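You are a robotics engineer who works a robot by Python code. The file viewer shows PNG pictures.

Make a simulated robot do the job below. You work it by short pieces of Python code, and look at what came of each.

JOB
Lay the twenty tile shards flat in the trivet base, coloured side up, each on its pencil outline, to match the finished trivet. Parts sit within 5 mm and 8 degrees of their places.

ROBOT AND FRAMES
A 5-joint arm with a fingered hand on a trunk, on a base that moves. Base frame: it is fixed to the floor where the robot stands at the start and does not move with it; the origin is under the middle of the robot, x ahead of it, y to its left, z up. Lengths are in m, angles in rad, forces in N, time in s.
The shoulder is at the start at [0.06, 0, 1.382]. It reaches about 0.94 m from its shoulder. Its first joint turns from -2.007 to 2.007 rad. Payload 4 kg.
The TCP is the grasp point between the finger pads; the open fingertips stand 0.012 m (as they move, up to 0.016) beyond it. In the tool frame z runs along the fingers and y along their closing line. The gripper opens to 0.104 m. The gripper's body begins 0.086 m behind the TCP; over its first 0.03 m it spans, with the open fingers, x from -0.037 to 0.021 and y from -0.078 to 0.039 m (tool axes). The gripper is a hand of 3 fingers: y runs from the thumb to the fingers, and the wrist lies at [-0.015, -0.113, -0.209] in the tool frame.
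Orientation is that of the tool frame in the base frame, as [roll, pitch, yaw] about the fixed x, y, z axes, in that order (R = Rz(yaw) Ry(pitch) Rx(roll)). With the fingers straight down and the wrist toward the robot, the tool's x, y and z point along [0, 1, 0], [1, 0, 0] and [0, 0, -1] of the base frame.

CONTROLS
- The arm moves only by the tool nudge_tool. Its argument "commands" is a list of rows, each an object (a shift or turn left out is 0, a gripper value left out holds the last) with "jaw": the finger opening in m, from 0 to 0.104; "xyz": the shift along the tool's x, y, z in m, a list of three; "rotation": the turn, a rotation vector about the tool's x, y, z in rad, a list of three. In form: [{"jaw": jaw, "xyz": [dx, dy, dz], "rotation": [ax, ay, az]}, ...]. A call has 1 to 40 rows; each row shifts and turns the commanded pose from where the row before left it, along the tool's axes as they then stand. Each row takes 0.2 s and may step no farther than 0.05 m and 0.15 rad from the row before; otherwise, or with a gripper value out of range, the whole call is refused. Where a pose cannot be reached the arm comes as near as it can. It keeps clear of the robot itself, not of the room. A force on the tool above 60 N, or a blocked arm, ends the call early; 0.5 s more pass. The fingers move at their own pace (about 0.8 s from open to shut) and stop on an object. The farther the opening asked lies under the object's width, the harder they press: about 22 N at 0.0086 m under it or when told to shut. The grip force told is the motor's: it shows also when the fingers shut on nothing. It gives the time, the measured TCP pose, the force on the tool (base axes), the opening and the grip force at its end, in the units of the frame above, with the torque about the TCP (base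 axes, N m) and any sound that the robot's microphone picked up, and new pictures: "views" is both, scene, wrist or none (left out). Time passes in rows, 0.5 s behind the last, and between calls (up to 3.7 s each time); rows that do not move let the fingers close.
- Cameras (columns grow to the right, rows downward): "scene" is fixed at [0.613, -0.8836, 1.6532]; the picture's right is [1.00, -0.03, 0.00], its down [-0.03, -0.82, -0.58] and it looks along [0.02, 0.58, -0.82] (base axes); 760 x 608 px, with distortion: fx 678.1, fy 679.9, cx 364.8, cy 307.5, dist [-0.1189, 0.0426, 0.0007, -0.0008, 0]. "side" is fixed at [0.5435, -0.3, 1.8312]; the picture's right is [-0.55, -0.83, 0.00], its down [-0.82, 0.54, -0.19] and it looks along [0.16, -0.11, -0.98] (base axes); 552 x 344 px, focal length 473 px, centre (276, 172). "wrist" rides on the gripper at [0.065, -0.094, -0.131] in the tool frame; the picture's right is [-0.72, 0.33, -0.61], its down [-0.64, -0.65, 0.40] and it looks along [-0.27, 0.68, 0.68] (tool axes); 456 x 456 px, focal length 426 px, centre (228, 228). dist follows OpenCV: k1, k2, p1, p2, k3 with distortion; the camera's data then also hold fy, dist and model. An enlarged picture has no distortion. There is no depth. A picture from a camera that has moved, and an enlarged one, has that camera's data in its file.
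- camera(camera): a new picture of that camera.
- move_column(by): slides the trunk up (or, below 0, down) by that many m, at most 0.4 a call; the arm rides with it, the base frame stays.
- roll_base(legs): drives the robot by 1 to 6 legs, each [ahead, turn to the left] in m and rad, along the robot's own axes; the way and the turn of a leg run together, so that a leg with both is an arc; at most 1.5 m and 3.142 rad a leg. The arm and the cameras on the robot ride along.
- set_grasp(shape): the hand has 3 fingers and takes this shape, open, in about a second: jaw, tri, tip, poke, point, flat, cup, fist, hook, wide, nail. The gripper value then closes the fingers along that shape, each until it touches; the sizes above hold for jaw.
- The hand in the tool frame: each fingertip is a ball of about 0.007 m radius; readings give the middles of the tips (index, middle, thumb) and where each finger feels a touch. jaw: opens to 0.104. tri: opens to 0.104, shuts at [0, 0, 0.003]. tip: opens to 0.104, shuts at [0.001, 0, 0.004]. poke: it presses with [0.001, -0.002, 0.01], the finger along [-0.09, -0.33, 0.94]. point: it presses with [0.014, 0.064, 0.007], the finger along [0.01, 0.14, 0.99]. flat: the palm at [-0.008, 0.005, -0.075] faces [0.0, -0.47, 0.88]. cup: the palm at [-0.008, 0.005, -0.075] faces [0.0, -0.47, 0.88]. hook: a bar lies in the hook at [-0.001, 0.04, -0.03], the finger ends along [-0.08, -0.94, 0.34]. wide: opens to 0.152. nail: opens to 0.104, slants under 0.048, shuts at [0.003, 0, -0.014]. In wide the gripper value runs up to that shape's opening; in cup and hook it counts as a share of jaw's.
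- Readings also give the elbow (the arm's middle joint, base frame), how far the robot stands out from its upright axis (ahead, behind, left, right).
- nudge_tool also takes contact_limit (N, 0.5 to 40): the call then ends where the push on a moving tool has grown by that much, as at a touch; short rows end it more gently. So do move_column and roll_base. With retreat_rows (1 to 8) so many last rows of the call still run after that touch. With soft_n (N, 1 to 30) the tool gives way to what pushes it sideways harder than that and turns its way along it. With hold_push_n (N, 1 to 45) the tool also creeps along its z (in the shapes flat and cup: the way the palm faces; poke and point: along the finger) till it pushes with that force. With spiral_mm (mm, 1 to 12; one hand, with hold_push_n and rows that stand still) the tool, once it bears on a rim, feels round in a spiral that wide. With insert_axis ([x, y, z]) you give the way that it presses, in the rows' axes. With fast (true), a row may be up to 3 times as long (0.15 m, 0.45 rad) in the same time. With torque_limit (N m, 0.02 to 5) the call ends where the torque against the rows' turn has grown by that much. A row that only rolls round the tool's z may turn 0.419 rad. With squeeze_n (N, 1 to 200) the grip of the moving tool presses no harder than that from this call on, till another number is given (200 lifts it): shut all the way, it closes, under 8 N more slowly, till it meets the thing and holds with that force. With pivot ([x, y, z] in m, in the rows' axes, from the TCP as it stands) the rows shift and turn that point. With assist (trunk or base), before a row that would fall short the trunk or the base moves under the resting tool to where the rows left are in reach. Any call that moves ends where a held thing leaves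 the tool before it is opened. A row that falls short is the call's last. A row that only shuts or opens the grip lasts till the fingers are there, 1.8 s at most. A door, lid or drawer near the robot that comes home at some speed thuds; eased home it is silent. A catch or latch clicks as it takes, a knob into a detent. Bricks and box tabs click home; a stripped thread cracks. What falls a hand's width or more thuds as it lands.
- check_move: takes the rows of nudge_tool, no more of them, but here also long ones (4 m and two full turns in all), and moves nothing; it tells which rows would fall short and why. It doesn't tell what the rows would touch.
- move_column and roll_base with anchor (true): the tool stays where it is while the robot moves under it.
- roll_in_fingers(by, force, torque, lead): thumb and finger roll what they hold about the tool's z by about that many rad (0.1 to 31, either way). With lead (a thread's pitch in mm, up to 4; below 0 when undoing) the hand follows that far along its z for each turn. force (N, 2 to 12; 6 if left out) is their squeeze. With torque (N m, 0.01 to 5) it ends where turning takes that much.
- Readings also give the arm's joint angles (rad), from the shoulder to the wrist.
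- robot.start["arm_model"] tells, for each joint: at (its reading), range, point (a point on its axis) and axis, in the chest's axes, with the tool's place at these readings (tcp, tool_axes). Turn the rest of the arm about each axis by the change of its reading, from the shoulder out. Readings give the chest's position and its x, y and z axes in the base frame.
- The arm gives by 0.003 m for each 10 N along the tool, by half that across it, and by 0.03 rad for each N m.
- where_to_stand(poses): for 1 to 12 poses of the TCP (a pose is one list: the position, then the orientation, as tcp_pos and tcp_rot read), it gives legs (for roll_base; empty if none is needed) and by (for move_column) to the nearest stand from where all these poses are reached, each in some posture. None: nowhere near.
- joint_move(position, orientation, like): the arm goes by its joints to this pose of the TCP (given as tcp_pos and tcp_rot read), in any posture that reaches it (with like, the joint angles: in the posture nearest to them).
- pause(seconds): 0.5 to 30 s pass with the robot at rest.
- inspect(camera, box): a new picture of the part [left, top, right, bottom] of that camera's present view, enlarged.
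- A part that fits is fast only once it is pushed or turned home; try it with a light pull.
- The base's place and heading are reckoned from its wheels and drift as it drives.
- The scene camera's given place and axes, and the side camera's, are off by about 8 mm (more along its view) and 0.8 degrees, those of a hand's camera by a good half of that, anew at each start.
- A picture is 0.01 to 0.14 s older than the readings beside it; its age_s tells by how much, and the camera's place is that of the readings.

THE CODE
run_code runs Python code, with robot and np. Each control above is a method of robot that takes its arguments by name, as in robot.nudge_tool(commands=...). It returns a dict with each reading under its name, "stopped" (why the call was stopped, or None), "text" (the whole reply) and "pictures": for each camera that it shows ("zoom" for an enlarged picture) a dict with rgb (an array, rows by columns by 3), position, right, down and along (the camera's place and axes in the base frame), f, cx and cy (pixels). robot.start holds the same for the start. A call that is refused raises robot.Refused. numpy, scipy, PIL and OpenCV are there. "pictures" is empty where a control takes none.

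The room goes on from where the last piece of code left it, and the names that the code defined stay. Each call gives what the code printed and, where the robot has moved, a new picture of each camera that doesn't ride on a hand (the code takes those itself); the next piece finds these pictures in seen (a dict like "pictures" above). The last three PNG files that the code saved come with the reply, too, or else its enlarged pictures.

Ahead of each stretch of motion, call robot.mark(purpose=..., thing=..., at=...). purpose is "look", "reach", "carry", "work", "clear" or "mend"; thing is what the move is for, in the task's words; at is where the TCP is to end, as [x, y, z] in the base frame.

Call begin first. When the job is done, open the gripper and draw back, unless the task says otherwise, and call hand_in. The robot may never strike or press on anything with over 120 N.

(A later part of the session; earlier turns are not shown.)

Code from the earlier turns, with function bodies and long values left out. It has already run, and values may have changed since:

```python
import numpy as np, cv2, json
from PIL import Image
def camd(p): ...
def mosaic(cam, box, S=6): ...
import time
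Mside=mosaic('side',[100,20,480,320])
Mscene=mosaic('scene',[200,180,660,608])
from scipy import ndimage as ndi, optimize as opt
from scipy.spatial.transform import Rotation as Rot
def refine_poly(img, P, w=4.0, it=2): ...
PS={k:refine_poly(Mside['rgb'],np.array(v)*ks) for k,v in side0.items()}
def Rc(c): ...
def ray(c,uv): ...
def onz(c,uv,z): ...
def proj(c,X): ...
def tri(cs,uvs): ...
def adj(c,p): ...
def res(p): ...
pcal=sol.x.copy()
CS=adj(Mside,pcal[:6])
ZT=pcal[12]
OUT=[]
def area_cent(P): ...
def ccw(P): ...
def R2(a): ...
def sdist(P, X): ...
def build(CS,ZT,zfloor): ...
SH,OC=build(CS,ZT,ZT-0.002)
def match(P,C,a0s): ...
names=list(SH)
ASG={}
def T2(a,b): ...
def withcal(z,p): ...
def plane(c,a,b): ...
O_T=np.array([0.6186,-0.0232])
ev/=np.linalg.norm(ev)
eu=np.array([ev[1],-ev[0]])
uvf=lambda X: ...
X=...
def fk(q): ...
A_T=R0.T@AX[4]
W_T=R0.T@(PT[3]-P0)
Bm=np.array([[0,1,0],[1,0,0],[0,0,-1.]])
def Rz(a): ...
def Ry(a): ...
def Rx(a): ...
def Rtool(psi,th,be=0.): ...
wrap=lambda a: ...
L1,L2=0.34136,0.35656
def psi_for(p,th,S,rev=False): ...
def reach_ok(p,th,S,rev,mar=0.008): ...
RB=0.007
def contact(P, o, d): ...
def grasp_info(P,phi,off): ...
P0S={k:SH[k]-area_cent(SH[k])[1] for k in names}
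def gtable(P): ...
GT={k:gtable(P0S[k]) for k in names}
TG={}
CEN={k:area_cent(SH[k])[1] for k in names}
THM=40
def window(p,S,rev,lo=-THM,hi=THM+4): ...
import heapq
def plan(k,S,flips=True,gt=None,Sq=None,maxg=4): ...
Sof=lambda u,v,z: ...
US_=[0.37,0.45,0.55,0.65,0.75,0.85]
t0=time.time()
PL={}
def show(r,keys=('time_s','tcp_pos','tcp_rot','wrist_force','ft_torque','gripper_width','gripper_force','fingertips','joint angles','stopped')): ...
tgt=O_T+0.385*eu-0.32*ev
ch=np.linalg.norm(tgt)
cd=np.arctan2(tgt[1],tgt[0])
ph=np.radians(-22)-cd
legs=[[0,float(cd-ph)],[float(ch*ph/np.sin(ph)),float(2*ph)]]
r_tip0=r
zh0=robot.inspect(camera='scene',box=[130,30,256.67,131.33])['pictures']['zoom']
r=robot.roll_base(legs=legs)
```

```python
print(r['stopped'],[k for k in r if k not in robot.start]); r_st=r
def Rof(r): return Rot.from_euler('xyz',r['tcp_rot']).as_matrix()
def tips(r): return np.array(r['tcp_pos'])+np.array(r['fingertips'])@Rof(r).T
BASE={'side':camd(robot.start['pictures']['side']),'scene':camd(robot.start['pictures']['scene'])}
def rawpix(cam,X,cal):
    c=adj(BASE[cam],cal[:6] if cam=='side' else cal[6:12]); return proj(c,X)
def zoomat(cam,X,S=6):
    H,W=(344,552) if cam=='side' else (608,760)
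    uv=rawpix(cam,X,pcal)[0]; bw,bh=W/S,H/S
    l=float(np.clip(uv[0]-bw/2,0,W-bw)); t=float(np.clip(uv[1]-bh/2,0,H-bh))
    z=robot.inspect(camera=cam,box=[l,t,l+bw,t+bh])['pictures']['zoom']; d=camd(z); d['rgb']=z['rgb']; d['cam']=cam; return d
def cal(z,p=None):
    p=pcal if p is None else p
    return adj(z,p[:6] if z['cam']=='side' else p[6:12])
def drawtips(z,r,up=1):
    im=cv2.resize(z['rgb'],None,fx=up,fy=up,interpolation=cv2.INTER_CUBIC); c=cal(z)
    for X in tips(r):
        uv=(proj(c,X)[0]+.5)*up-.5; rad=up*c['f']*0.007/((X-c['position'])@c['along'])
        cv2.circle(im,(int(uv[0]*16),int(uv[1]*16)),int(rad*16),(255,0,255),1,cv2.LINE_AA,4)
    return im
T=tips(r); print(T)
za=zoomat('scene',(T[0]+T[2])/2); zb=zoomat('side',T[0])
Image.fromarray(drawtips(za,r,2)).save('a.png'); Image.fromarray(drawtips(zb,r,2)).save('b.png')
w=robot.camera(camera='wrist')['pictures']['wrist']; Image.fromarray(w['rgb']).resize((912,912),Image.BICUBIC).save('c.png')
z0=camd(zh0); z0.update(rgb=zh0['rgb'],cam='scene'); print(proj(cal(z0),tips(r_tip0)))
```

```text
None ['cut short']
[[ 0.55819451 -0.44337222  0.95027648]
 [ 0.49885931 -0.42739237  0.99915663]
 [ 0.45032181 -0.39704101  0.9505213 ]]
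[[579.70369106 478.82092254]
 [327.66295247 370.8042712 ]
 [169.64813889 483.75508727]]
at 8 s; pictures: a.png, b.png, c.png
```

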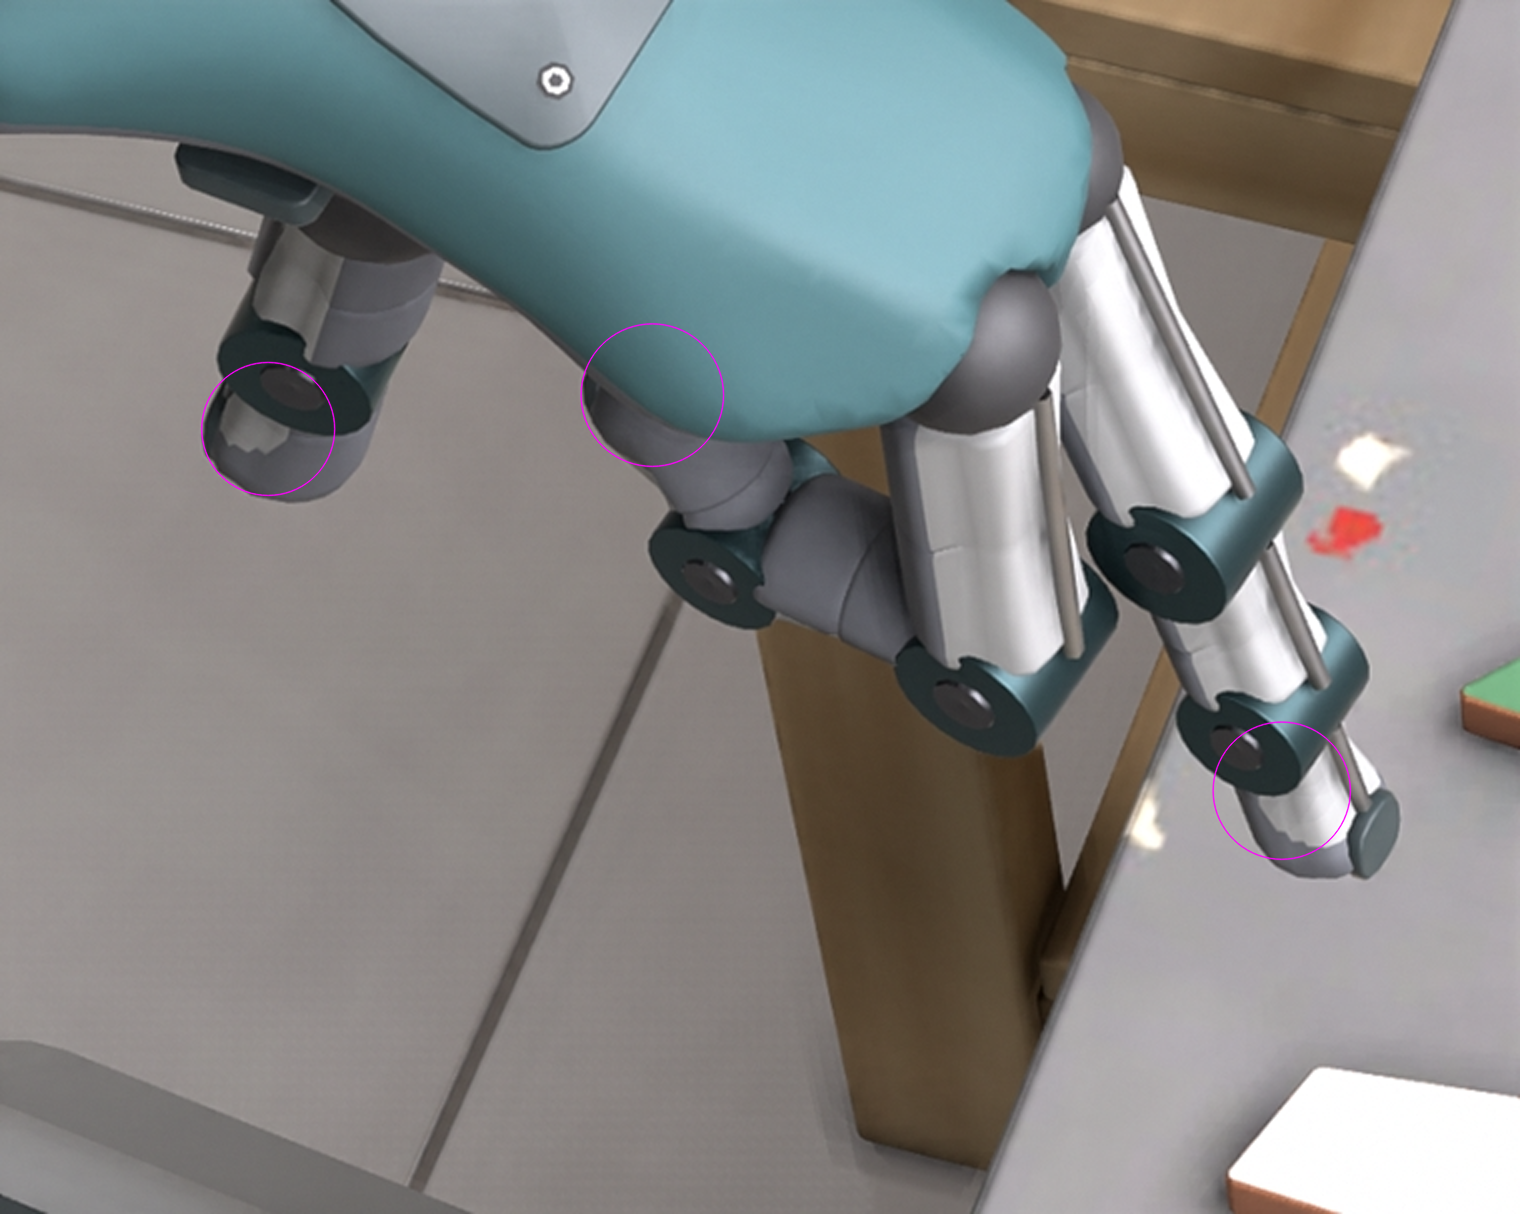

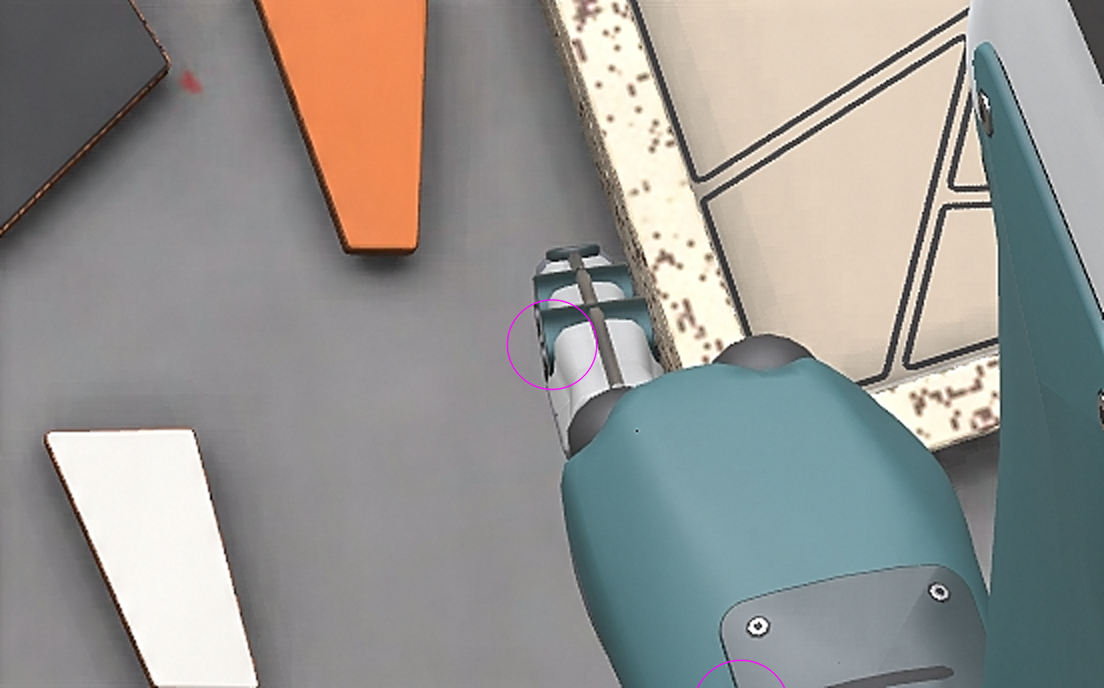

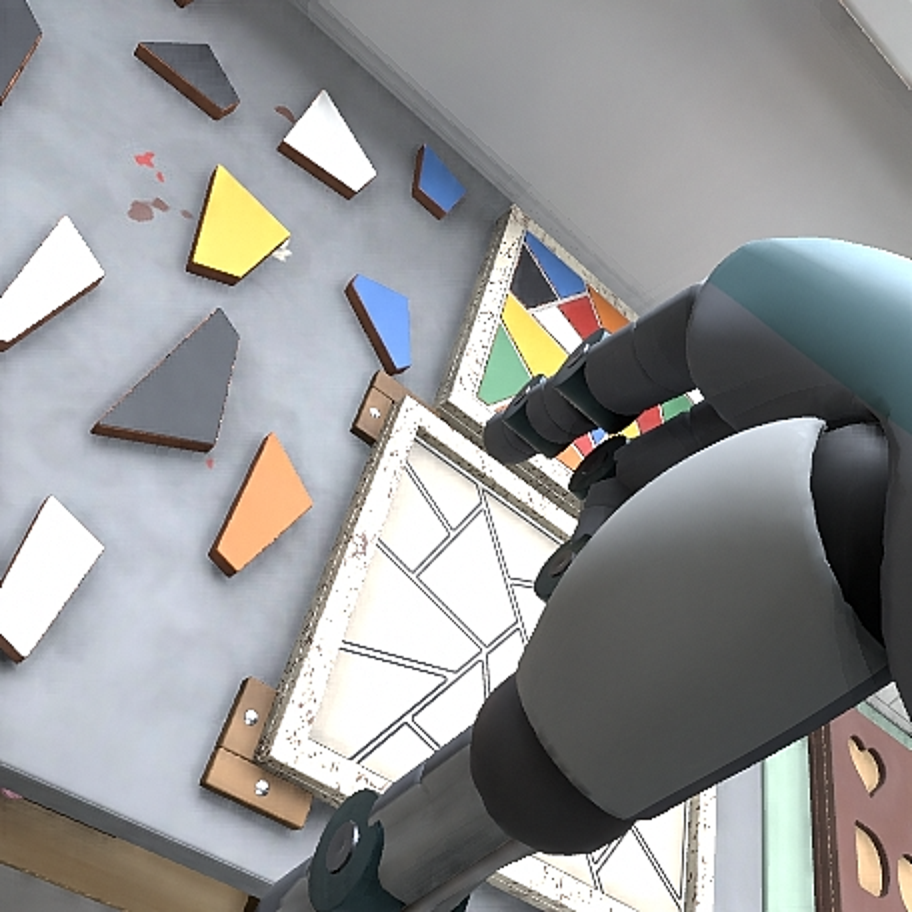

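```python
CS0=adj(Mside,pcal[:6]); CC0=adj(Mscene,pcal[6:12])
ZM=0.7670; ZF=ZT+0.00103; ZR=0.7833   # mat, base floor, rim in the cameras' frame W
CW=np.array([0.65,-0.45,ZM])
SIM=np.zeros(5)  # tx ty tz yaw scale-1 : W -> arm frame
def toO(Xw,s=None):
    s=SIM if s is None else s; return (1+s[4])*(np.array(Xw)-CW)@Rz(s[3]).T+CW+s[:3]
def toW(Xo,s=None):
    s=SIM if s is None else s; return (np.array(Xo)-CW-s[:3])@Rz(s[3])/(1+s[4])+CW
COL={}
for k in names:
    c=PS[k].mean(0).astype(int); COL[k]=np.median(Mside['rgb'][c[1]-8:c[1]+8,c[0]-8:c[0]+8].reshape(-1,3),0)
POSE={k:np.r_[CEN[k],ZT,0,0,0.] for k in names}   # x y z(top) yaw tiltx tilty in W
def Rs(p): return Rot.from_rotvec([p[4],p[5],0]).as_matrix()@Rz(p[3])
def poly3(k,p=None):
    p=POSE[k] if p is None else p
    return np.c_[P0S[k],np.zeros(len(P0S[k]))]@Rs(p).T+p[:3]
def iscol(k,v):
    v=np.asarray(v,np.float32); hsv=cv2.cvtColor((v.reshape(-1,1,3)/255).clip(0,1),cv2.COLOR_RGB2HSV).reshape(v.shape); h,s_,b=hsv[...,0],hsv[...,1],hsv[...,2]
    c=k[0]
    if c=='R': return ((h<9)|(h>345))&(s_>.45)&(b>.25)
    if c=='O': return (h>14)&(h<36)&(s_>.42)&(b>.42)
    if c=='Y': return (h>36)&(h<66)&(s_>.35)&(b>.4)
    if c=='G': return (h>95)&(h<162)&(s_>.2)&(b>.2)
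    if c=='B': return (h>203)&(h<232)&(s_>.33)&(b>.25)
    if c=='W': return (s_<.11)&(b>.6)
    if c=='K': return (s_<.25)&(b<.5)&(b>.1)
def edge_meas(img,uv,k,w,step=4,th=32):
    # points where the top face's colour ends, near the projected polygon uv
    im=img.astype(np.float32); c=uv.mean(0); out=[]; H,W=im.shape[:2]
    for i in range(len(uv)):
        a,b=uv[i],uv[(i+1)%len(uv)]; d=b-a; l=np.linalg.norm(d)
        if l<10: continue
        d=d/l; n=np.array([d[1],-d[0]]); n=n if n@(a-c)>0 else -n
        ts=np.linspace(.1*l+1,.9*l-1,max(2,int(l*.8/step))); ss=np.arange(-w-3,w+.01,.5)
        pts=a+ts[:,None,None]*d+ss[None,:,None]*n
        ins=((pts[...,0]>0)&(pts[...,0]<W-1)&(pts[...,1]>0)&(pts[...,1]<H-1)).all(1)
        v=np.mean([np.stack([ndi.map_coordinates(im[...,ch],[pts[...,1]+e*d[1],pts[...,0]+e*d[0]],order=1,mode='nearest') for ch in range(3)],-1) for e in(-1,0,1)],0)
        ref=v[:,:4].mean(1); ok=iscol(k,ref)&ins&(v[:,:4].std(1).max(1)<9)
        dv=np.linalg.norm(v-ref[:,None],axis=-1); gr=np.linalg.norm(v[:,4:]-v[:,:-4],axis=-1)
        for t,row,g_,o,pp in zip(ts,dv,gr,ok,pts):
            if not o: continue
            js=np.where(g_>th*.6)[0]
            if len(js)==0: continue
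            j=js[0]
            while j+1<len(g_) and g_[j+1]>=g_[j]: j+=1
            if j==0 or j>=len(g_)-1: continue
            e=.5*(g_[j-1]-g_[j+1])/min(g_[j-1]-2*g_[j]+g_[j+1],-1e-6)
            out.append((i,*(a+t*d+(ss[j+2]+.5*e)*n)))
    return np.array(out).reshape(-1,3)
def edge_res(uv,m):
    i=m[:,0].astype(int); a=uv[i]; b=uv[(i+1)%len(uv)]; d=b-a; n=np.c_[d[:,1],-d[:,0]]/np.linalg.norm(d,axis=1)[:,None]
    n*=np.sign(((a-uv.mean(0))*n).sum(1))[:,None]
    return ((m[:,1:]-a)*n).sum(1)
# wrist camera
wp=camd(w); Rt=Rof(r_st); MNT_p=Rt.T@(wp['position']-r_st['tcp_pos']); MNT_R=Rc(wp)@Rt; print(MNT_p,MNT_R)
HE=np.zeros(6)
def wcam(v,he=None):
    he=HE if he is None else he
    R=Rc(v); d=dict(v); d['position']=v['position']+he[:3]@R
    R2_=Rot.from_rotvec(he[3:]).as_matrix()@R; d['right'],d['down'],d['along']=R2_; return d
def wrist_view(S=2):
    return mosaic('wrist',[0,0,456,456],S)
VIEWS=[]
def add_view(r,stand,skip=()):
    v=wrist_view(); v['r']=r; v['stand']=stand; v['polys']={k:poly3(k) for k in names if k not in skip}; VIEWS.append(v); return v
v=add_view(r_st,0)
def draw_view(v,s=None):
    im=v['rgb'].copy(); c=wcam(v)
    for k,P in v['polys'].items():
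        Xo=toO(P,s)
        if ((Xo-c['position'])@c['along']).min()<.03: continue
        cv2.polylines(im,[(proj(c,Xo)*16).astype(np.int32)],True,(255,0,255),1,cv2.LINE_AA,4)
    for k,m in v.get('m',{}).items():
        for _,x,y in m: cv2.circle(im,(int(x),int(y)),1,(0,255,0),-1)
    for Xo in tips(v['r']):
        uv=proj(c,Xo)[0]; cv2.circle(im,(int(uv[0]),int(uv[1])),int(c['f']*.007/((Xo-c['position'])@c['along'])),(255,255,0),1,cv2.LINE_AA)
    return im
Image.fromarray(draw_view(v)).save('a.png')
```

```text
[ 0.06519412 -0.09229849 -0.1322381 ] [[-0.71840241  0.32643835 -0.6142327 ]
 [-0.64172629 -0.65160384  0.4043619 ]
 [-0.26827107  0.684803    0.67758823]]
at 8 s; pictures: a.png
```

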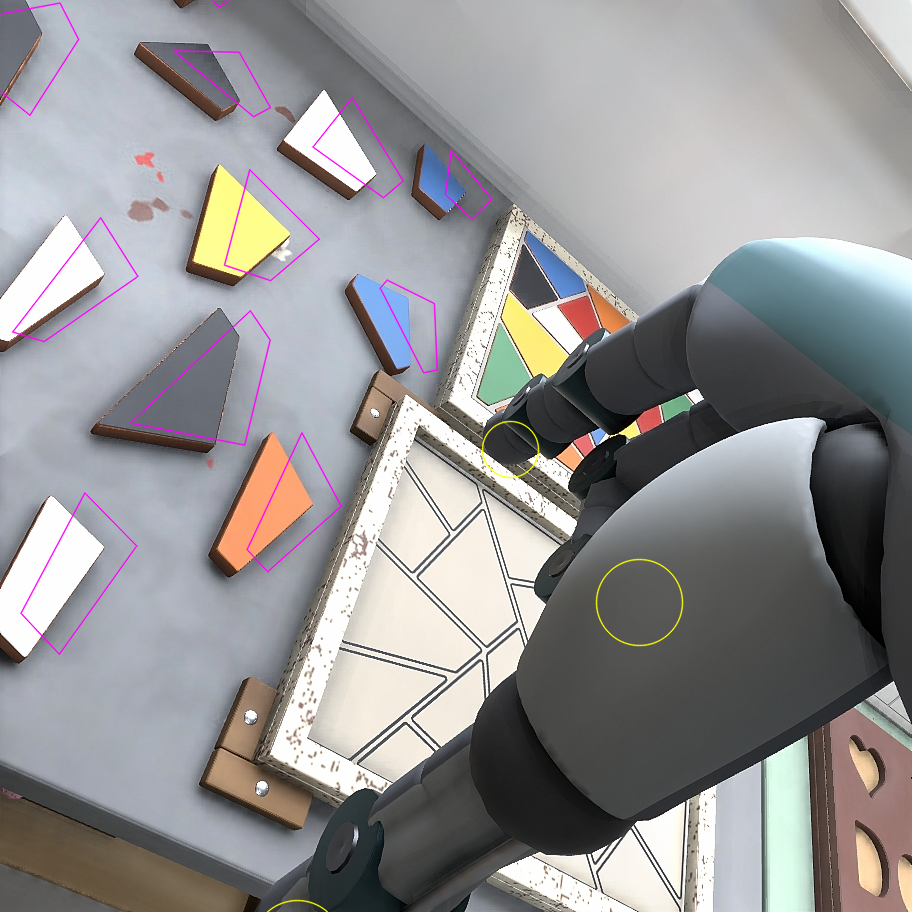

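```python
man={'Y2':[(219,165),(290,235),(236,279),(190,264)],'O2':[(273,432),(312,505),(233,572),(215,548)],'K3':[(222,308),(239,336),(214,445),(95,425)],'W1':[(326,90),(375,173),(356,192),(284,140)]}
MP=[]
for k,pts in man.items():
    uv=proj(wcam(v),toO(v['polys'][k])); pts=np.array(pts,float); sh=pts.mean(0)-uv.mean(0)
    for p_ in pts: MP.append((v['polys'][k][np.argmin(np.linalg.norm(uv+sh-p_,axis=1))],p_))
MX=np.array([a for a,b in MP]); MU=np.array([b for a,b in MP])
TIPOBS=[(za,tips(r_st)[0],np.array([1318,815])/2,0),(za,tips(r_st)[2],np.array([290,432])/2,0),(zb,tips(r_st)[0],np.array([576,292])/2,0)]
def res(p):
    s_,he=p[:5],p[5:11]
    a=(proj(wcam(v,he),toO(MX,s_))-MU).ravel()/2
    b=np.concatenate([(proj(cal(z),toW(Xo,s_))[0]-uv)/8 for z,Xo,uv,_ in TIPOBS])
    return np.r_[a,b,he[:3]/.004,he[3:]/.007,s_[4]/.02]
sol=opt.least_squares(res,np.zeros(11),x_scale=.01); SIM=sol.x[:5]; HE=sol.x[5:]
print(np.round(sol.x,4),np.round(sol.fun,1))
def measure_view(v,w,s=None):
    c=wcam(v); v['m']={}
    for k,P in v['polys'].items():
        Xo=toO(P,s)
        if ((Xo-c['position'])@c['along']).min()<.03: continue
        m=edge_meas(v['rgb'],proj(c,Xo),k,w,step=6)
        if len(m)>=6: v['m'][k]=m
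def vres(v,s_,he):
    c=wcam(v,he); return np.concatenate([edge_res(proj(c,toO(v['polys'][k],s_)),m) for k,m in v['m'].items()])
measure_view(v,5)
def res(p):
    s_,he=p[:5],p[5:11]
    b=np.concatenate([(proj(cal(z),toW(Xo,s_))[0]-uv)/8 for z,Xo,uv,_ in TIPOBS])
    return np.r_[vres(v,s_,he)/2,b,he[:3]/.004,he[3:]/.007,s_[4]/.02]
sol=opt.least_squares(res,sol.x,x_scale=.01,loss='soft_l1'); SIM=sol.x[:5]; HE=sol.x[5:]
print(np.round(sol.x,4),np.round(sol.fun[-13:],1),np.std(vres(v,SIM,HE)),np.round(np.sqrt(np.diag(np.linalg.inv(sol.jac.T@sol.jac))),4))
print('mat z',toO([.7,-.4,ZM]))
Image.fromarray(draw_view(v)).save('a.png')
```

```text
[-0.0043  0.009  -0.0068  0.016  -0.0029  0.0019  0.0016  0.0003  0.0048
 -0.0001  0.0023] [-0.3  0.1 -0.1 -0.2  1.8 -0.7  1.1 -0.7 -0.8 -0.4 -0.3 -0.3  1.4 -0.1
 -0.1  1.  -1.7  0.3  0.   1.  -0.7 -0.2 -0.1 -0.3 -0.8  0.   0.7  0.6
  0.1 -0.2 -0.2  0.5 -0.2 -0.   0.2  0.   0.4 -0.1  0.5  0.4  0.1  0.7
 -0.   0.3 -0.1]
[-0.0045  0.0085 -0.0044  0.019  -0.0066 -0.0003  0.0017 -0.0002  0.0034
 -0.0085  0.006 ] [-0.2  0.1  0.2 -0.   0.   0.2 -0.1  0.4 -0.1  0.5 -1.2  0.9 -0.3] 0.578207240125225 [0.002  0.0019 0.0042 0.0086 0.013  0.0027 0.0016 0.0023 0.0053 0.0039
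 0.006 ]
mat z [ 0.6942295  -0.39093804  0.76260202]
at 8 s; pictures: a.png
```

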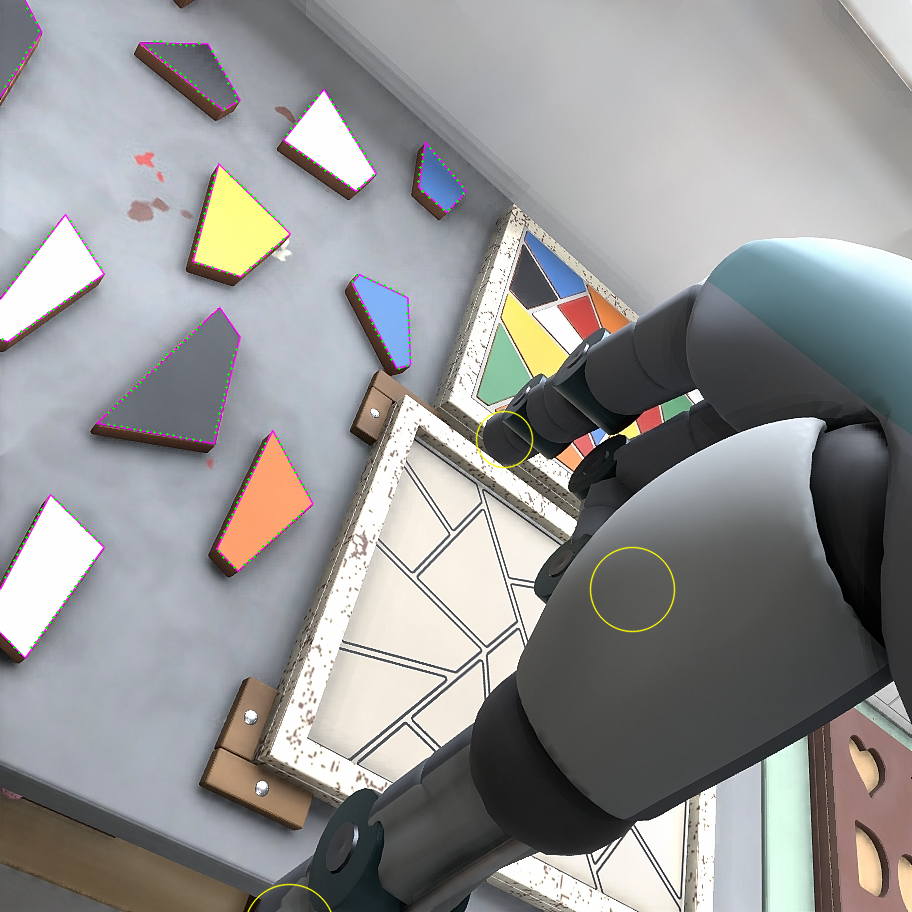

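```python
ST={'r':r_st}
LOG=[]
def shoulder(r=None):
    r=r or ST['r']; return np.array(r['chest position'])+0.06*np.array(r['chest axes'][0])
def pose_on(p,th,rev=False): return Rtool(psi_for(np.array(p),th,shoulder(),rev)[0],th)
def theta_for(p,psi,rev=False):
    return opt.brentq(lambda t:wrap(psi_for(np.array(p),t,shoulder(),rev)[0]-psi),-1.2,1.2)
def rows_from(poses,jaws=None,start=None):
    p,R=start or ST['cmd']; rows=[]
    for i,(p2,R2_) in enumerate(poses):
        row={'xyz':[float(a) for a in R.T@(p2-p)],'rotation':[float(a) for a in Rot.from_matrix(R.T@R2_).as_rotvec()]}
        if jaws is not None and jaws[i] is not None: row['jaw']=float(jaws[i])
        rows.append(row); p,R=p2,R2_
    return rows
def dense(way,rad=0.03,n=400):
    # way: rows of x y z theta ; corners rounded
    way=np.array(way,float); pts=[way[0]]
    ln=lambda d:np.sqrt(d[:3]@d[:3]+(0.15*d[3])**2)
    for i in range(1,len(way)-1):
        a,b,c=way[i-1],way[i],way[i+1]; la,lc=ln(a-b),ln(c-b)
        s0=b+(a-b)*min(rad/la,.5 if i>1 else .7); s1=b+(c-b)*min(rad/lc,.5 if i<len(way)-2 else .7)
        pts+=list(np.linspace(pts[-1],s0,40)[1:])
        for t in np.linspace(0,1,30)[1:]: pts.append((1-t)**2*s0+2*t*(1-t)*b+t*t*s1)
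    pts+=list(np.linspace(pts[-1],way[-1],60)[1:]); return np.array(pts)
def timed(P,Rl,vmax=0.04,wmax=0.125,acc=0.3,v0=0.1,v1=0.08):
    P=np.array(P); rr=Rot.from_matrix(np.array(Rl)); da=(rr[:-1].inv()*rr[1:]).magnitude()
    ds=np.maximum(np.maximum(np.linalg.norm(np.diff(P,axis=0),axis=1)/vmax,da/wmax),1e-7); s=np.r_[0,np.cumsum(ds)]
    sf=np.linspace(0,s[-1],1500); vv=np.minimum(1,np.minimum(np.sqrt(v0**2+2*acc*sf),np.sqrt(v1**2+2*acc*.6*(s[-1]-sf))))
    t=np.r_[0,np.cumsum(np.diff(sf)/((vv[1:]+vv[:-1])/2))]; n=max(1,int(np.ceil(t[-1])))
    si=np.clip(np.interp(np.linspace(0,t[-1],n+1)[1:],t,sf),0,s[-1])
    from scipy.spatial.transform import Slerp
    sl=Slerp(s,rr); return [(np.array([np.interp(a,s,P[:,j]) for j in range(3)]),sl(a).as_matrix()) for a in si]
def path(way,rad=0.03,rev=False,**kw):
    p,R=ST['cmd']; D=dense([np.r_[p,ST['th']]]+[np.array(w_,float) for w_ in way],rad)
    Rl=[pose_on(d[:3],d[3],rev) for d in D]
    e=Rot.from_matrix(Rl[0].T@R).as_rotvec()
    Rl=[a@Rot.from_rotvec(e*max(0,1-i/30)).as_matrix() for i,a in enumerate(Rl)]
    return timed(D[:,:3],Rl,**kw)
def run(poses,jaws=None,th=None,quiet=False,**kw):
    rows=rows_from(poses,jaws); r=robot.nudge_tool(commands=rows,**kw)
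    ST['r']=r; ST['cmd']=poses[-1]
    if th is not None: ST['th']=th
    e=np.array(r['tcp_pos'])-poses[-1][0]; er=Rot.from_matrix(Rof(r)@poses[-1][1].T).as_rotvec()
    LOG.append((poses[-1],{k:v for k,v in r.items() if k!='pictures'}))
    ex={k:r[k] for k in r if k not in robot.start}
    if not quiet or r['stopped'] or ex: print('t %.1f rows %d err mm'%(r['time_s'],len(rows)),np.round(e*1e3,1),'deg',np.round(np.degrees(er),1),'F',r['wrist_force'],'w %.4f g %.1f'%(r['gripper_width'],r['gripper_force']),'tips',np.round(np.array(r['fingertips'])[[0,2]]*1e3,1).tolist(),r['stopped'] or '',ex or '')
    return r
ST['cmd']=(np.array(r_st['tcp_pos']),Rof(r_st)); ST['th']=0.
print('shoulder',shoulder(),uvf(toW(shoulder())))
for ph in range(144,160,2):
    g=GT['W1'][ph]; p=toO(np.r_[CEN['W1']+g['mid'],ZT]); q=toO(np.r_[TG['W1'][1:3]+R2(TG['W1'][0])@g['mid'],ZT+.01])
    print(ph,'g %.0f com %.1f mar %.1f w %.1f'%(np.degrees(g['g']),g['com']*1e3,g['mar']*1e3,g['w']*1e3),np.degrees([theta_for(p,g['phi']-np.pi+SIM[3]),theta_for(q,g['phi']-np.pi+SIM[3]+TG['W1'][0])]))
pw=toO(np.r_[CEN['W1'],ZT]); mid=pw-0.09*np.r_[ev,0]; mid[2]=1.01
robot.mark(purpose='reach',thing='large white shard',at=[float(a) for a in pw])
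ps=path([np.r_[mid,0.0]])
print(robot.check_move(commands=rows_from(ps))['text'])
r=run(ps,jaws=list(np.linspace(0.095,0.064,len(ps))),th=0.0); show(r)
v1=add_view(r,0); measure_view(v1,8); Image.fromarray(draw_view(v1)).save('a.png')
```

```text
shoulder [ 0.248472 -0.326542  1.382588] [[ 0.39676975 -0.26197615]]
144 g 29 com 0.2 mar 12.7 w 48.8 [15.16500381 14.66229381]
146 g 26 com 0.3 mar 14.0 w 48.4 [13.51464837 13.05558652]
148 g 24 com 0.3 mar 15.3 w 48.2 [11.91398089 11.49683232]
150 g 21 com 0.4 mar 16.5 w 48.1 [10.3558727   9.97919271]
152 g 21 com 0.4 mar 17.8 w 48.0 [8.83396854 8.49659431]
154 g 23 com 0.4 mar 19.0 w 48.0 [7.34253738 7.04357913]
156 g 26 com 0.4 mar 20.1 w 48.2 [5.87635176 5.6151857 ]
158 g 28 com 0.4 mar 21.3 w 48.4 [4.43058851 4.20685279]
every row is in reach
fingertips at the last pose, as now bent (base frame): [[0.837, -0.458, 1.009], [0.775, -0.452, 1.058], [0.722, -0.43, 1.009]]
t 11.0 rows 11 err mm [0.1 0.5 1.1] deg [0.1 0.  0. ] F [0.2, -0.8, 0.3] w 0.0613 g 0.0 tips [[-0.3, 38.5, 3.9], [-0.5, -36.8, 3.1]]  {"joints allow a turn about the tool's z of": [0.0, 0.0]}
time_s 11.0; tcp_pos [0.7792, -0.4437, 1.0111]; tcp_rot [-3.141, -0.002, 1.325]; wrist_force [0.2, -0.8, 0.3]; ft_torque [0.03, 0.0, 0.01]; gripper_width 0.0613; gripper_force 0.0; fingertips [[-0.0003, 0.0385, 0.0039], [-0.009, -0.0045, -0.047], [-0.0005, -0.0368, 0.0031]]; joint angles [-0.169, 0.942, 0.0, 1.918, 0.0, -0.365, 0.003]; stopped None
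at 11 s; pictures: scene, side, a.png
```

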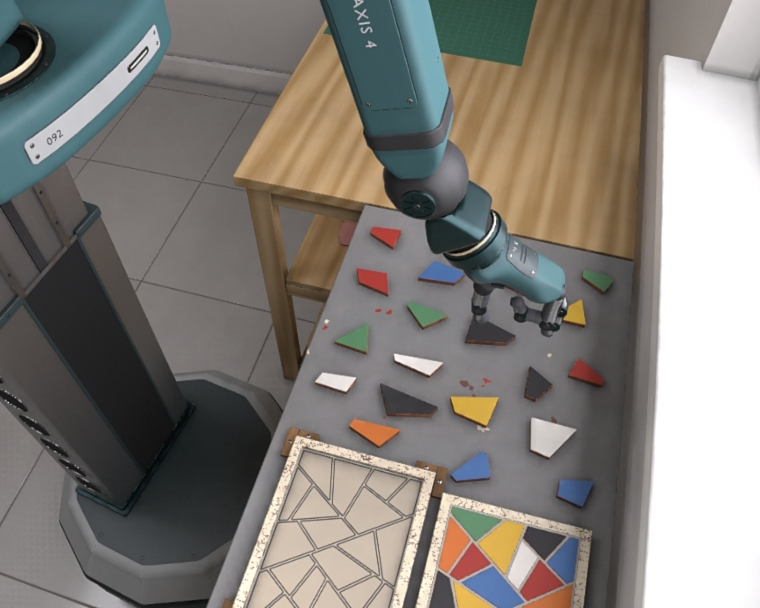

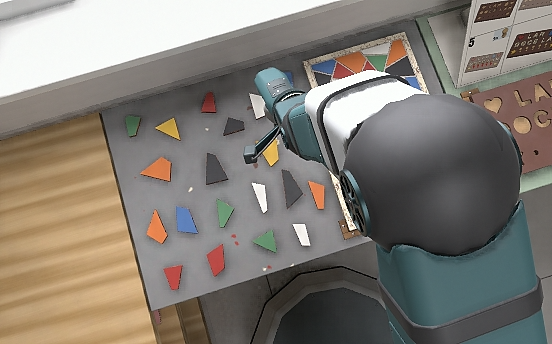

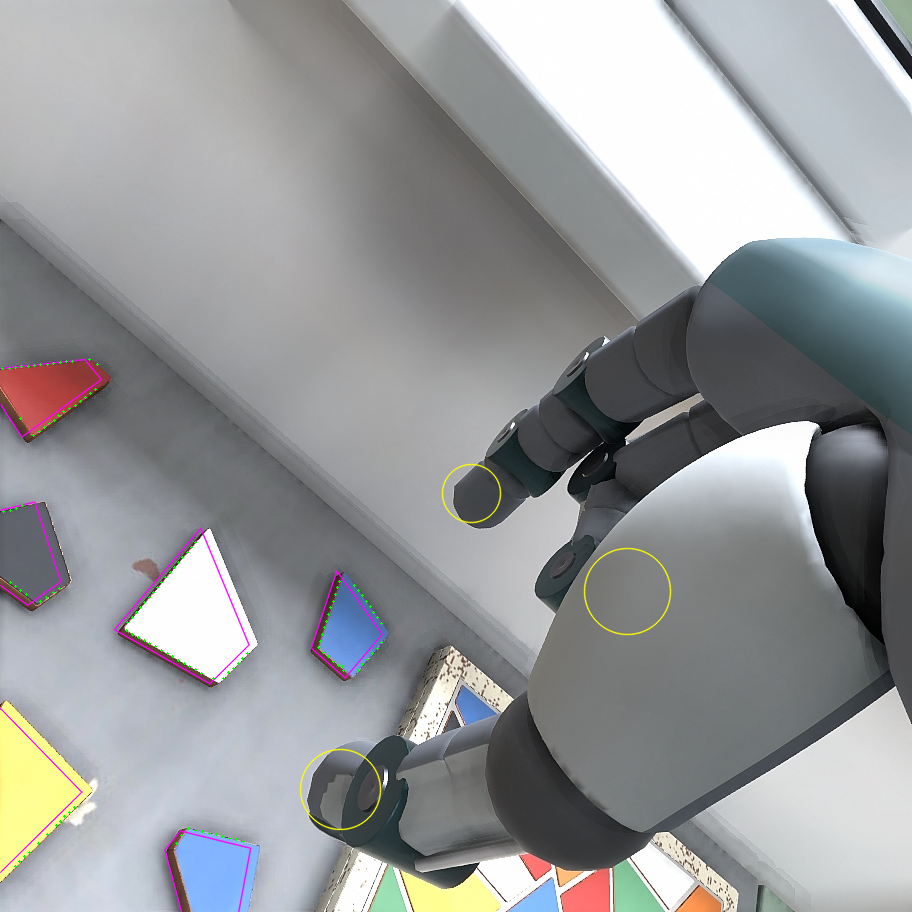

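```python
WT=[(v,0,(509,441)),(v1,0,(485,497)),(v1,2,(352,787))]
def fit_all(verbose=True):
    global SIM,HE
    def res(p):
        s_,he=p[:5],p[5:11]
        b=np.concatenate([(proj(cal(z),toW(Xo,s_))[0]-uv)/8 for z,Xo,uv,_ in TIPOBS])
        c=np.concatenate([(proj(wcam(v_,he),tips(v_['r'])[i])[0]-uv)/5 for v_,i,uv in WT])
        o=[]
        for j,v_ in enumerate(VIEWS):
            e=p[11+6*j:17+6*j]; o+=[vres(v_,s_,he+e)/2,e[:3]/.0005,e[3:]/.002]
        return np.r_[np.concatenate(o),b,c,he[:3]/.004,he[3:]/.007,s_[4]/.02]
    sol=opt.least_squares(res,np.r_[SIM,HE,np.zeros(6*len(VIEWS))],x_scale=.01,loss='soft_l1'); SIM=sol.x[:5]; HE=sol.x[5:11]
    if verbose:
        print('SIM',np.round(SIM,4),'HE',np.round(HE,4),'sd',np.round(np.sqrt(np.diag(np.linalg.inv(sol.jac.T@sol.jac)))[:11],4)); print(np.round(sol.fun[-19:],1))
        print(np.round(sol.x[11:].reshape(-1,6)*1e3,1),'mat z',toO([.7,-.4,ZM])[2])
measure_view(v1,12); fit_all(False); measure_view(v1,5); fit_all()
z_before=ST['r']['tcp_pos'][2]
r=robot.move_column(by=-0.18); show(r); ST['r']=r; ST['cmd']=(ST['cmd'][0]+[0,0,-0.18],ST['cmd'][1]); print(ST['cmd'][0],r['chest position'],r['chest axes'])
v2=add_view(r,0); measure_view(v2,12); fit_all(False); measure_view(v2,5); fit_all(); Image.fromarray(draw_view(v2)).save('a.png')
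zc_=zoomat('scene',toW(r['tcp_pos'])+[0,0,.02]); zs_=zoomat('side',toW(r['tcp_pos']))
def drawtips(z,r,up=1):
    im=cv2.resize(z['rgb'],None,fx=up,fy=up,interpolation=cv2.INTER_CUBIC); c=cal(z)
    for X in toW(tips(r)):
        uv=(proj(c,X)[0]+.5)*up-.5; rad=up*c['f']*0.007/((X-c['position'])@c['along'])
        cv2.circle(im,(int(uv[0]*16),int(uv[1]*16)),int(rad*16),(255,0,255),1,cv2.LINE_AA,4)
    return im
Image.fromarray(drawtips(zc_,r,1)).save('b.png')
```

```text
SIM [-0.0039  0.008  -0.0065  0.0113 -0.0005] HE [-0.0023  0.0008 -0.0009  0.0074 -0.0104  0.0012] sd [0.0009 0.0009 0.0016 0.0038 0.0041 0.0009 0.0008 0.0012 0.0033 0.0033
 0.0028]
[-0.3 -0.1  0.2  0.3  0.2  0.1  0.3 -0.2 -1.2 -0.7  0.2  0.6 -0.6  0.2
 -0.2  1.1 -1.5  0.2 -0. ]
[[ 0.2  0.1 -0.   0.6 -1.8 -0.1]
 [-0.2 -0.   0.1  0.1  0.6  0.1]] mat z 0.7605318076387976
time_s 13.7; tcp_pos [0.7798, -0.4432, 0.8319]; tcp_rot [3.141, -0.002, 1.325]; wrist_force [0.4, -0.7, 0.3]; ft_torque [-0.01, 0.04, 0.05]; gripper_width 0.065; gripper_force 0.1; fingertips [[0.0001, 0.0385, 0.0041], [-0.009, -0.0045, -0.047], [0.0004, -0.0397, 0.0025]]; joint angles [-0.169, 0.944, 0.0, 1.918, 0.0, -0.368, 0.003]; stopped None
[ 0.77913209 -0.44418486  0.83      ] [0.1932, -0.303, 1.2024] [[0.9162, -0.4006, -0.0002], [0.4006, 0.9162, -0.0001], [0.0002, 0.0, 1.0]]
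SIM [-0.0042  0.008  -0.0061  0.0102 -0.0026] HE [-0.0027  0.0004 -0.0007  0.0096 -0.0126  0.001 ] sd [0.0008 0.0008 0.0013 0.003  0.0024 0.0008 0.0007 0.0012 0.0024 0.0022
 0.0024]
[-0.2 -0.1  0.1  0.4  0.2  0.   0.2 -0.3 -1.3 -0.8  0.2  0.7 -0.7  0.1
 -0.2  1.4 -1.8  0.1 -0.1]
[[ 0.3  0.1 -0.  -0.4 -0.7 -0. ]
 [-0.2  0.1  0.   0.3  1.8  0.5]
 [-0.  -0.1  0.1  0.8 -2.1 -0.4]] mat z 0.7608920863145578
at 14 s; pictures: scene, side, a.png, b.png
```

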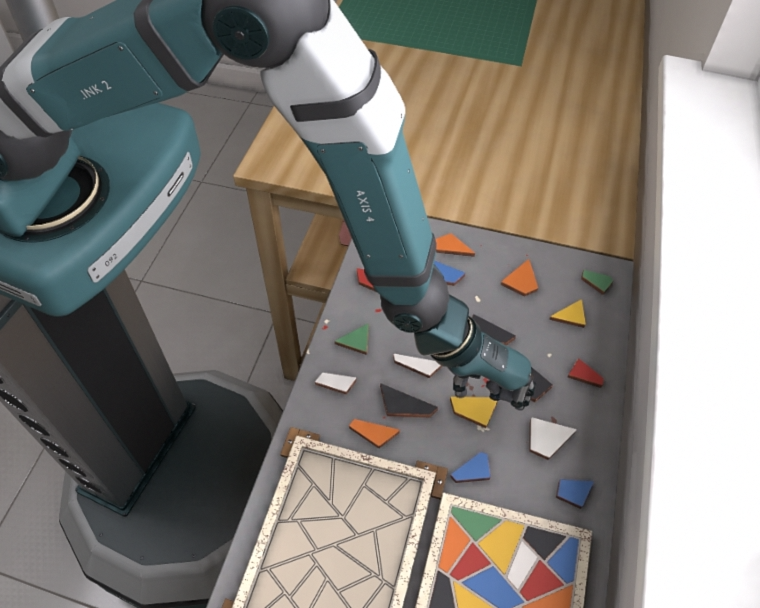

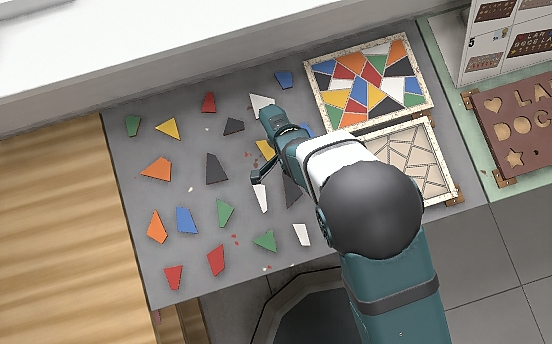

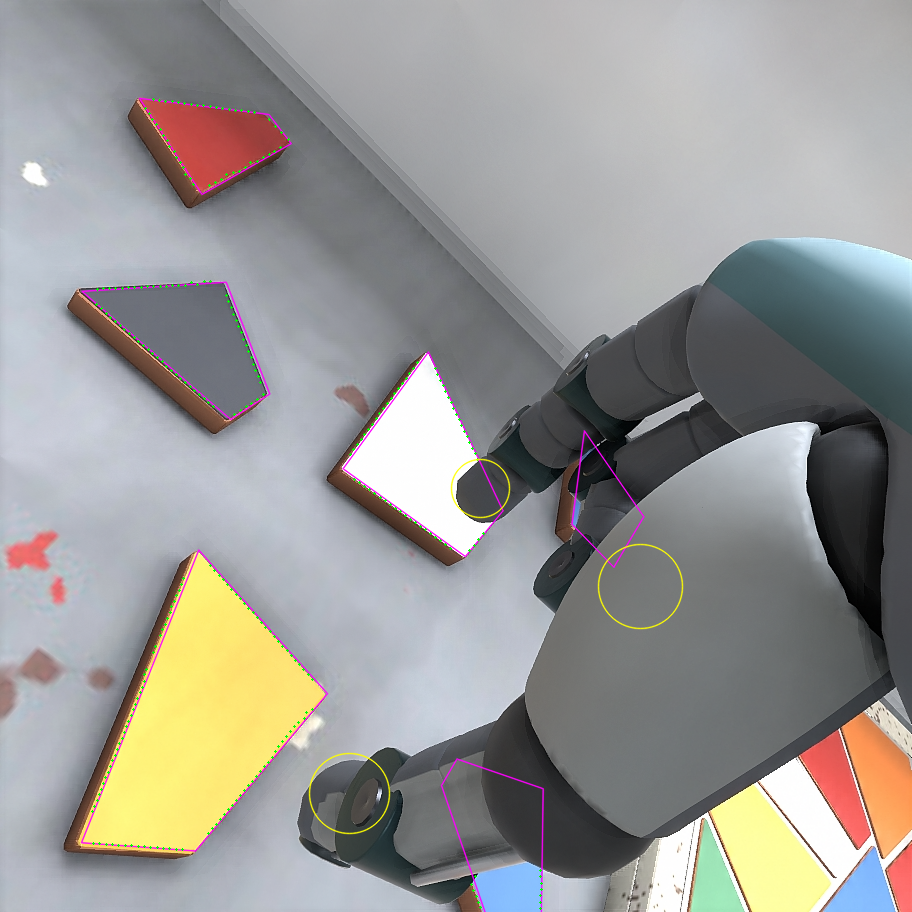

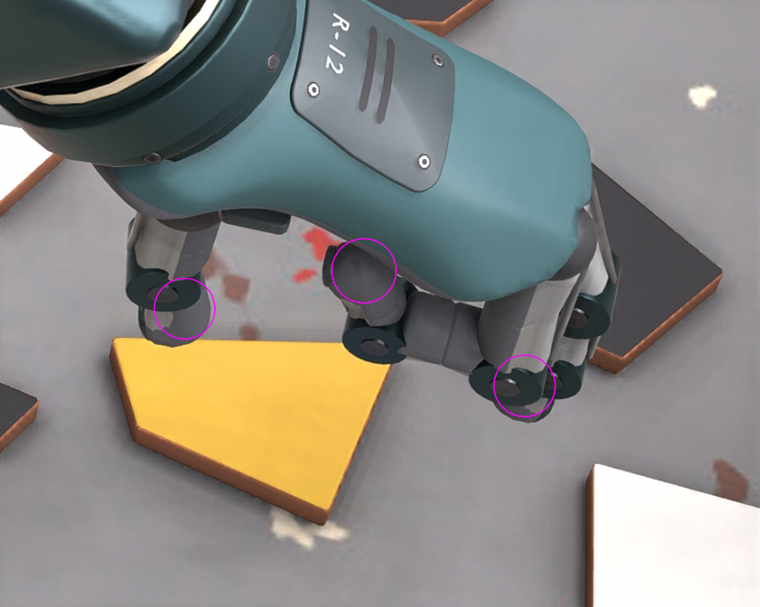

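```python
ZB=0.0035  # ball centres lie this far beyond the TCP
def tcp_for(ball_mid,th,rev=False):
    p=np.array(ball_mid,float)
    for _ in range(3): p=np.array(ball_mid)-pose_on(p,th,rev)[:,2]*ZB
    return p
g=GT['W1'][150]; g=grasp_info(P0S['W1'],np.radians(151),g['off'])
b=toO(np.r_[CEN['W1']+g['mid'],ZM+0.007]); th=theta_for(b,g['phi']-np.pi+SIM[3]); p=tcp_for(b,th); th=theta_for(p,g['phi']-np.pi+SIM[3]); print(p,np.degrees(th))
robot.mark(purpose='reach',thing='large white shard',at=[float(a) for a in p])
ps=path([np.r_[p+[0,0,.035],th],np.r_[p+[0,0,.005],th]])
r=run(ps,th=th)
dn=[(p+[0,0,z],ps[-1][1]) for z in np.arange(0.004,-0.0041,-0.001)]
r=run(dn,contact_limit=2.0); show(r); print(r['text'])
print('ball bottoms',tips(r)[[0,2],2]-0.007)
v3=add_view(r,0); measure_view(v3,8); Image.fromarray(draw_view(v3)).save('a.png')
Image.fromarray(drawtips(zoomat('scene',toW(r['tcp_pos'])+[0,0,.01]),r,1)).save('b.png')
```

```text
[ 0.86340626 -0.47434088  0.77132218] 9.820179649638876
t 15.6 rows 7 err mm [1.8 0.7 2. ] deg [0.  0.1 0.1] F [-0.7, -0.5, 0.0] w 0.0650 g 0.0 tips [[0.1, 38.5, 4.1], [0.4, -39.7, 2.5]]  {"joints allow a turn about the tool's z of": [0.0, 0.0]}
t 17.8 rows 9 err mm [1.5 0.8 4.2] deg [0.  0.1 0.1] F [0.9, 1.1, 1.4] w 0.0656 g 0.2 tips [[0.1, 38.5, 4.1], [0.4, -39.7, 2.5]] stopped in row 9: the force on the tool changed by as much as was asked; the commanded pose now lies on the row's line, as far along as the tool got {'touch': [None, None, [-0.0056, -0.0436, 0.0112]], "joints allow a turn about the tool's z of": [0.0, 0.0], 'stopped in row 9': "the force on the tool changed by as much as was asked; the commanded pose now lies on the row's line, as far along as the tool got"}
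time_s 17.8; tcp_pos [0.8649, -0.4735, 0.7715]; tcp_rot [-3.139, -0.171, 1.076]; wrist_force [0.9, 1.1, 1.4]; ft_torque [0.05, 0.03, -0.04]; gripper_width 0.0656; gripper_force 0.2; fingertips [[0.0001, 0.0385, 0.0041], [-0.009, -0.0045, -0.047], [0.0004, -0.0397, 0.0025]]; joint angles [-0.14, 1.223, 0.0, 1.492, 0.0, -0.237, 0.279]; stopped stopped in row 9: the force on the tool changed by as much as was asked; the commanded pose now lies on the row's line, as far along as the tool got
time_s: 17.8
tcp_pos: [0.8649, -0.4735, 0.7715]
tcp_rot: [-3.139, -0.171, 1.076]
wrist_force: [0.9, 1.1, 1.4]
ft_torque: [0.05, 0.03, -0.04]
gripper_width: 0.0656
gripper_force: 0.2
shape: tip
fingertips: [[0.0001, 0.0385, 0.0041], [-0.009, -0.0045, -0.047], [0.0004, -0.0397, 0.0025]]
touch: [-, -, [-0.0056, -0.0436, 0.0112]]
joint angles: [-0.14, 1.223, 0.0, 1.492, 0.0, -0.237, 0.279]
elbow: [0.5699, -0.4144, 1.2822]
joints allow a turn about the tool's z of: [0.0, 0.0]
trunk travel left (down, up): [-0.716, 0.274]
robot x, y, heading: [0.1942, -0.3037, -0.409]
stands out: [0.74, 0.286, 0.326, 0.326]
chest position: [0.193, -0.3028, 1.2023]
chest axes: [[0.9162, -0.4006, 0.0], [0.4006, 0.9162, -0.0001], [0.0, 0.0001, 1.0]]
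stopped in row 9: the force on the tool changed by as much as was asked; the commanded pose now lies on the row's line, as far along as the tool got
ball bottoms [0.76037847 0.76220596]
at 18 s; pictures: scene, side, a.png, b.png
```

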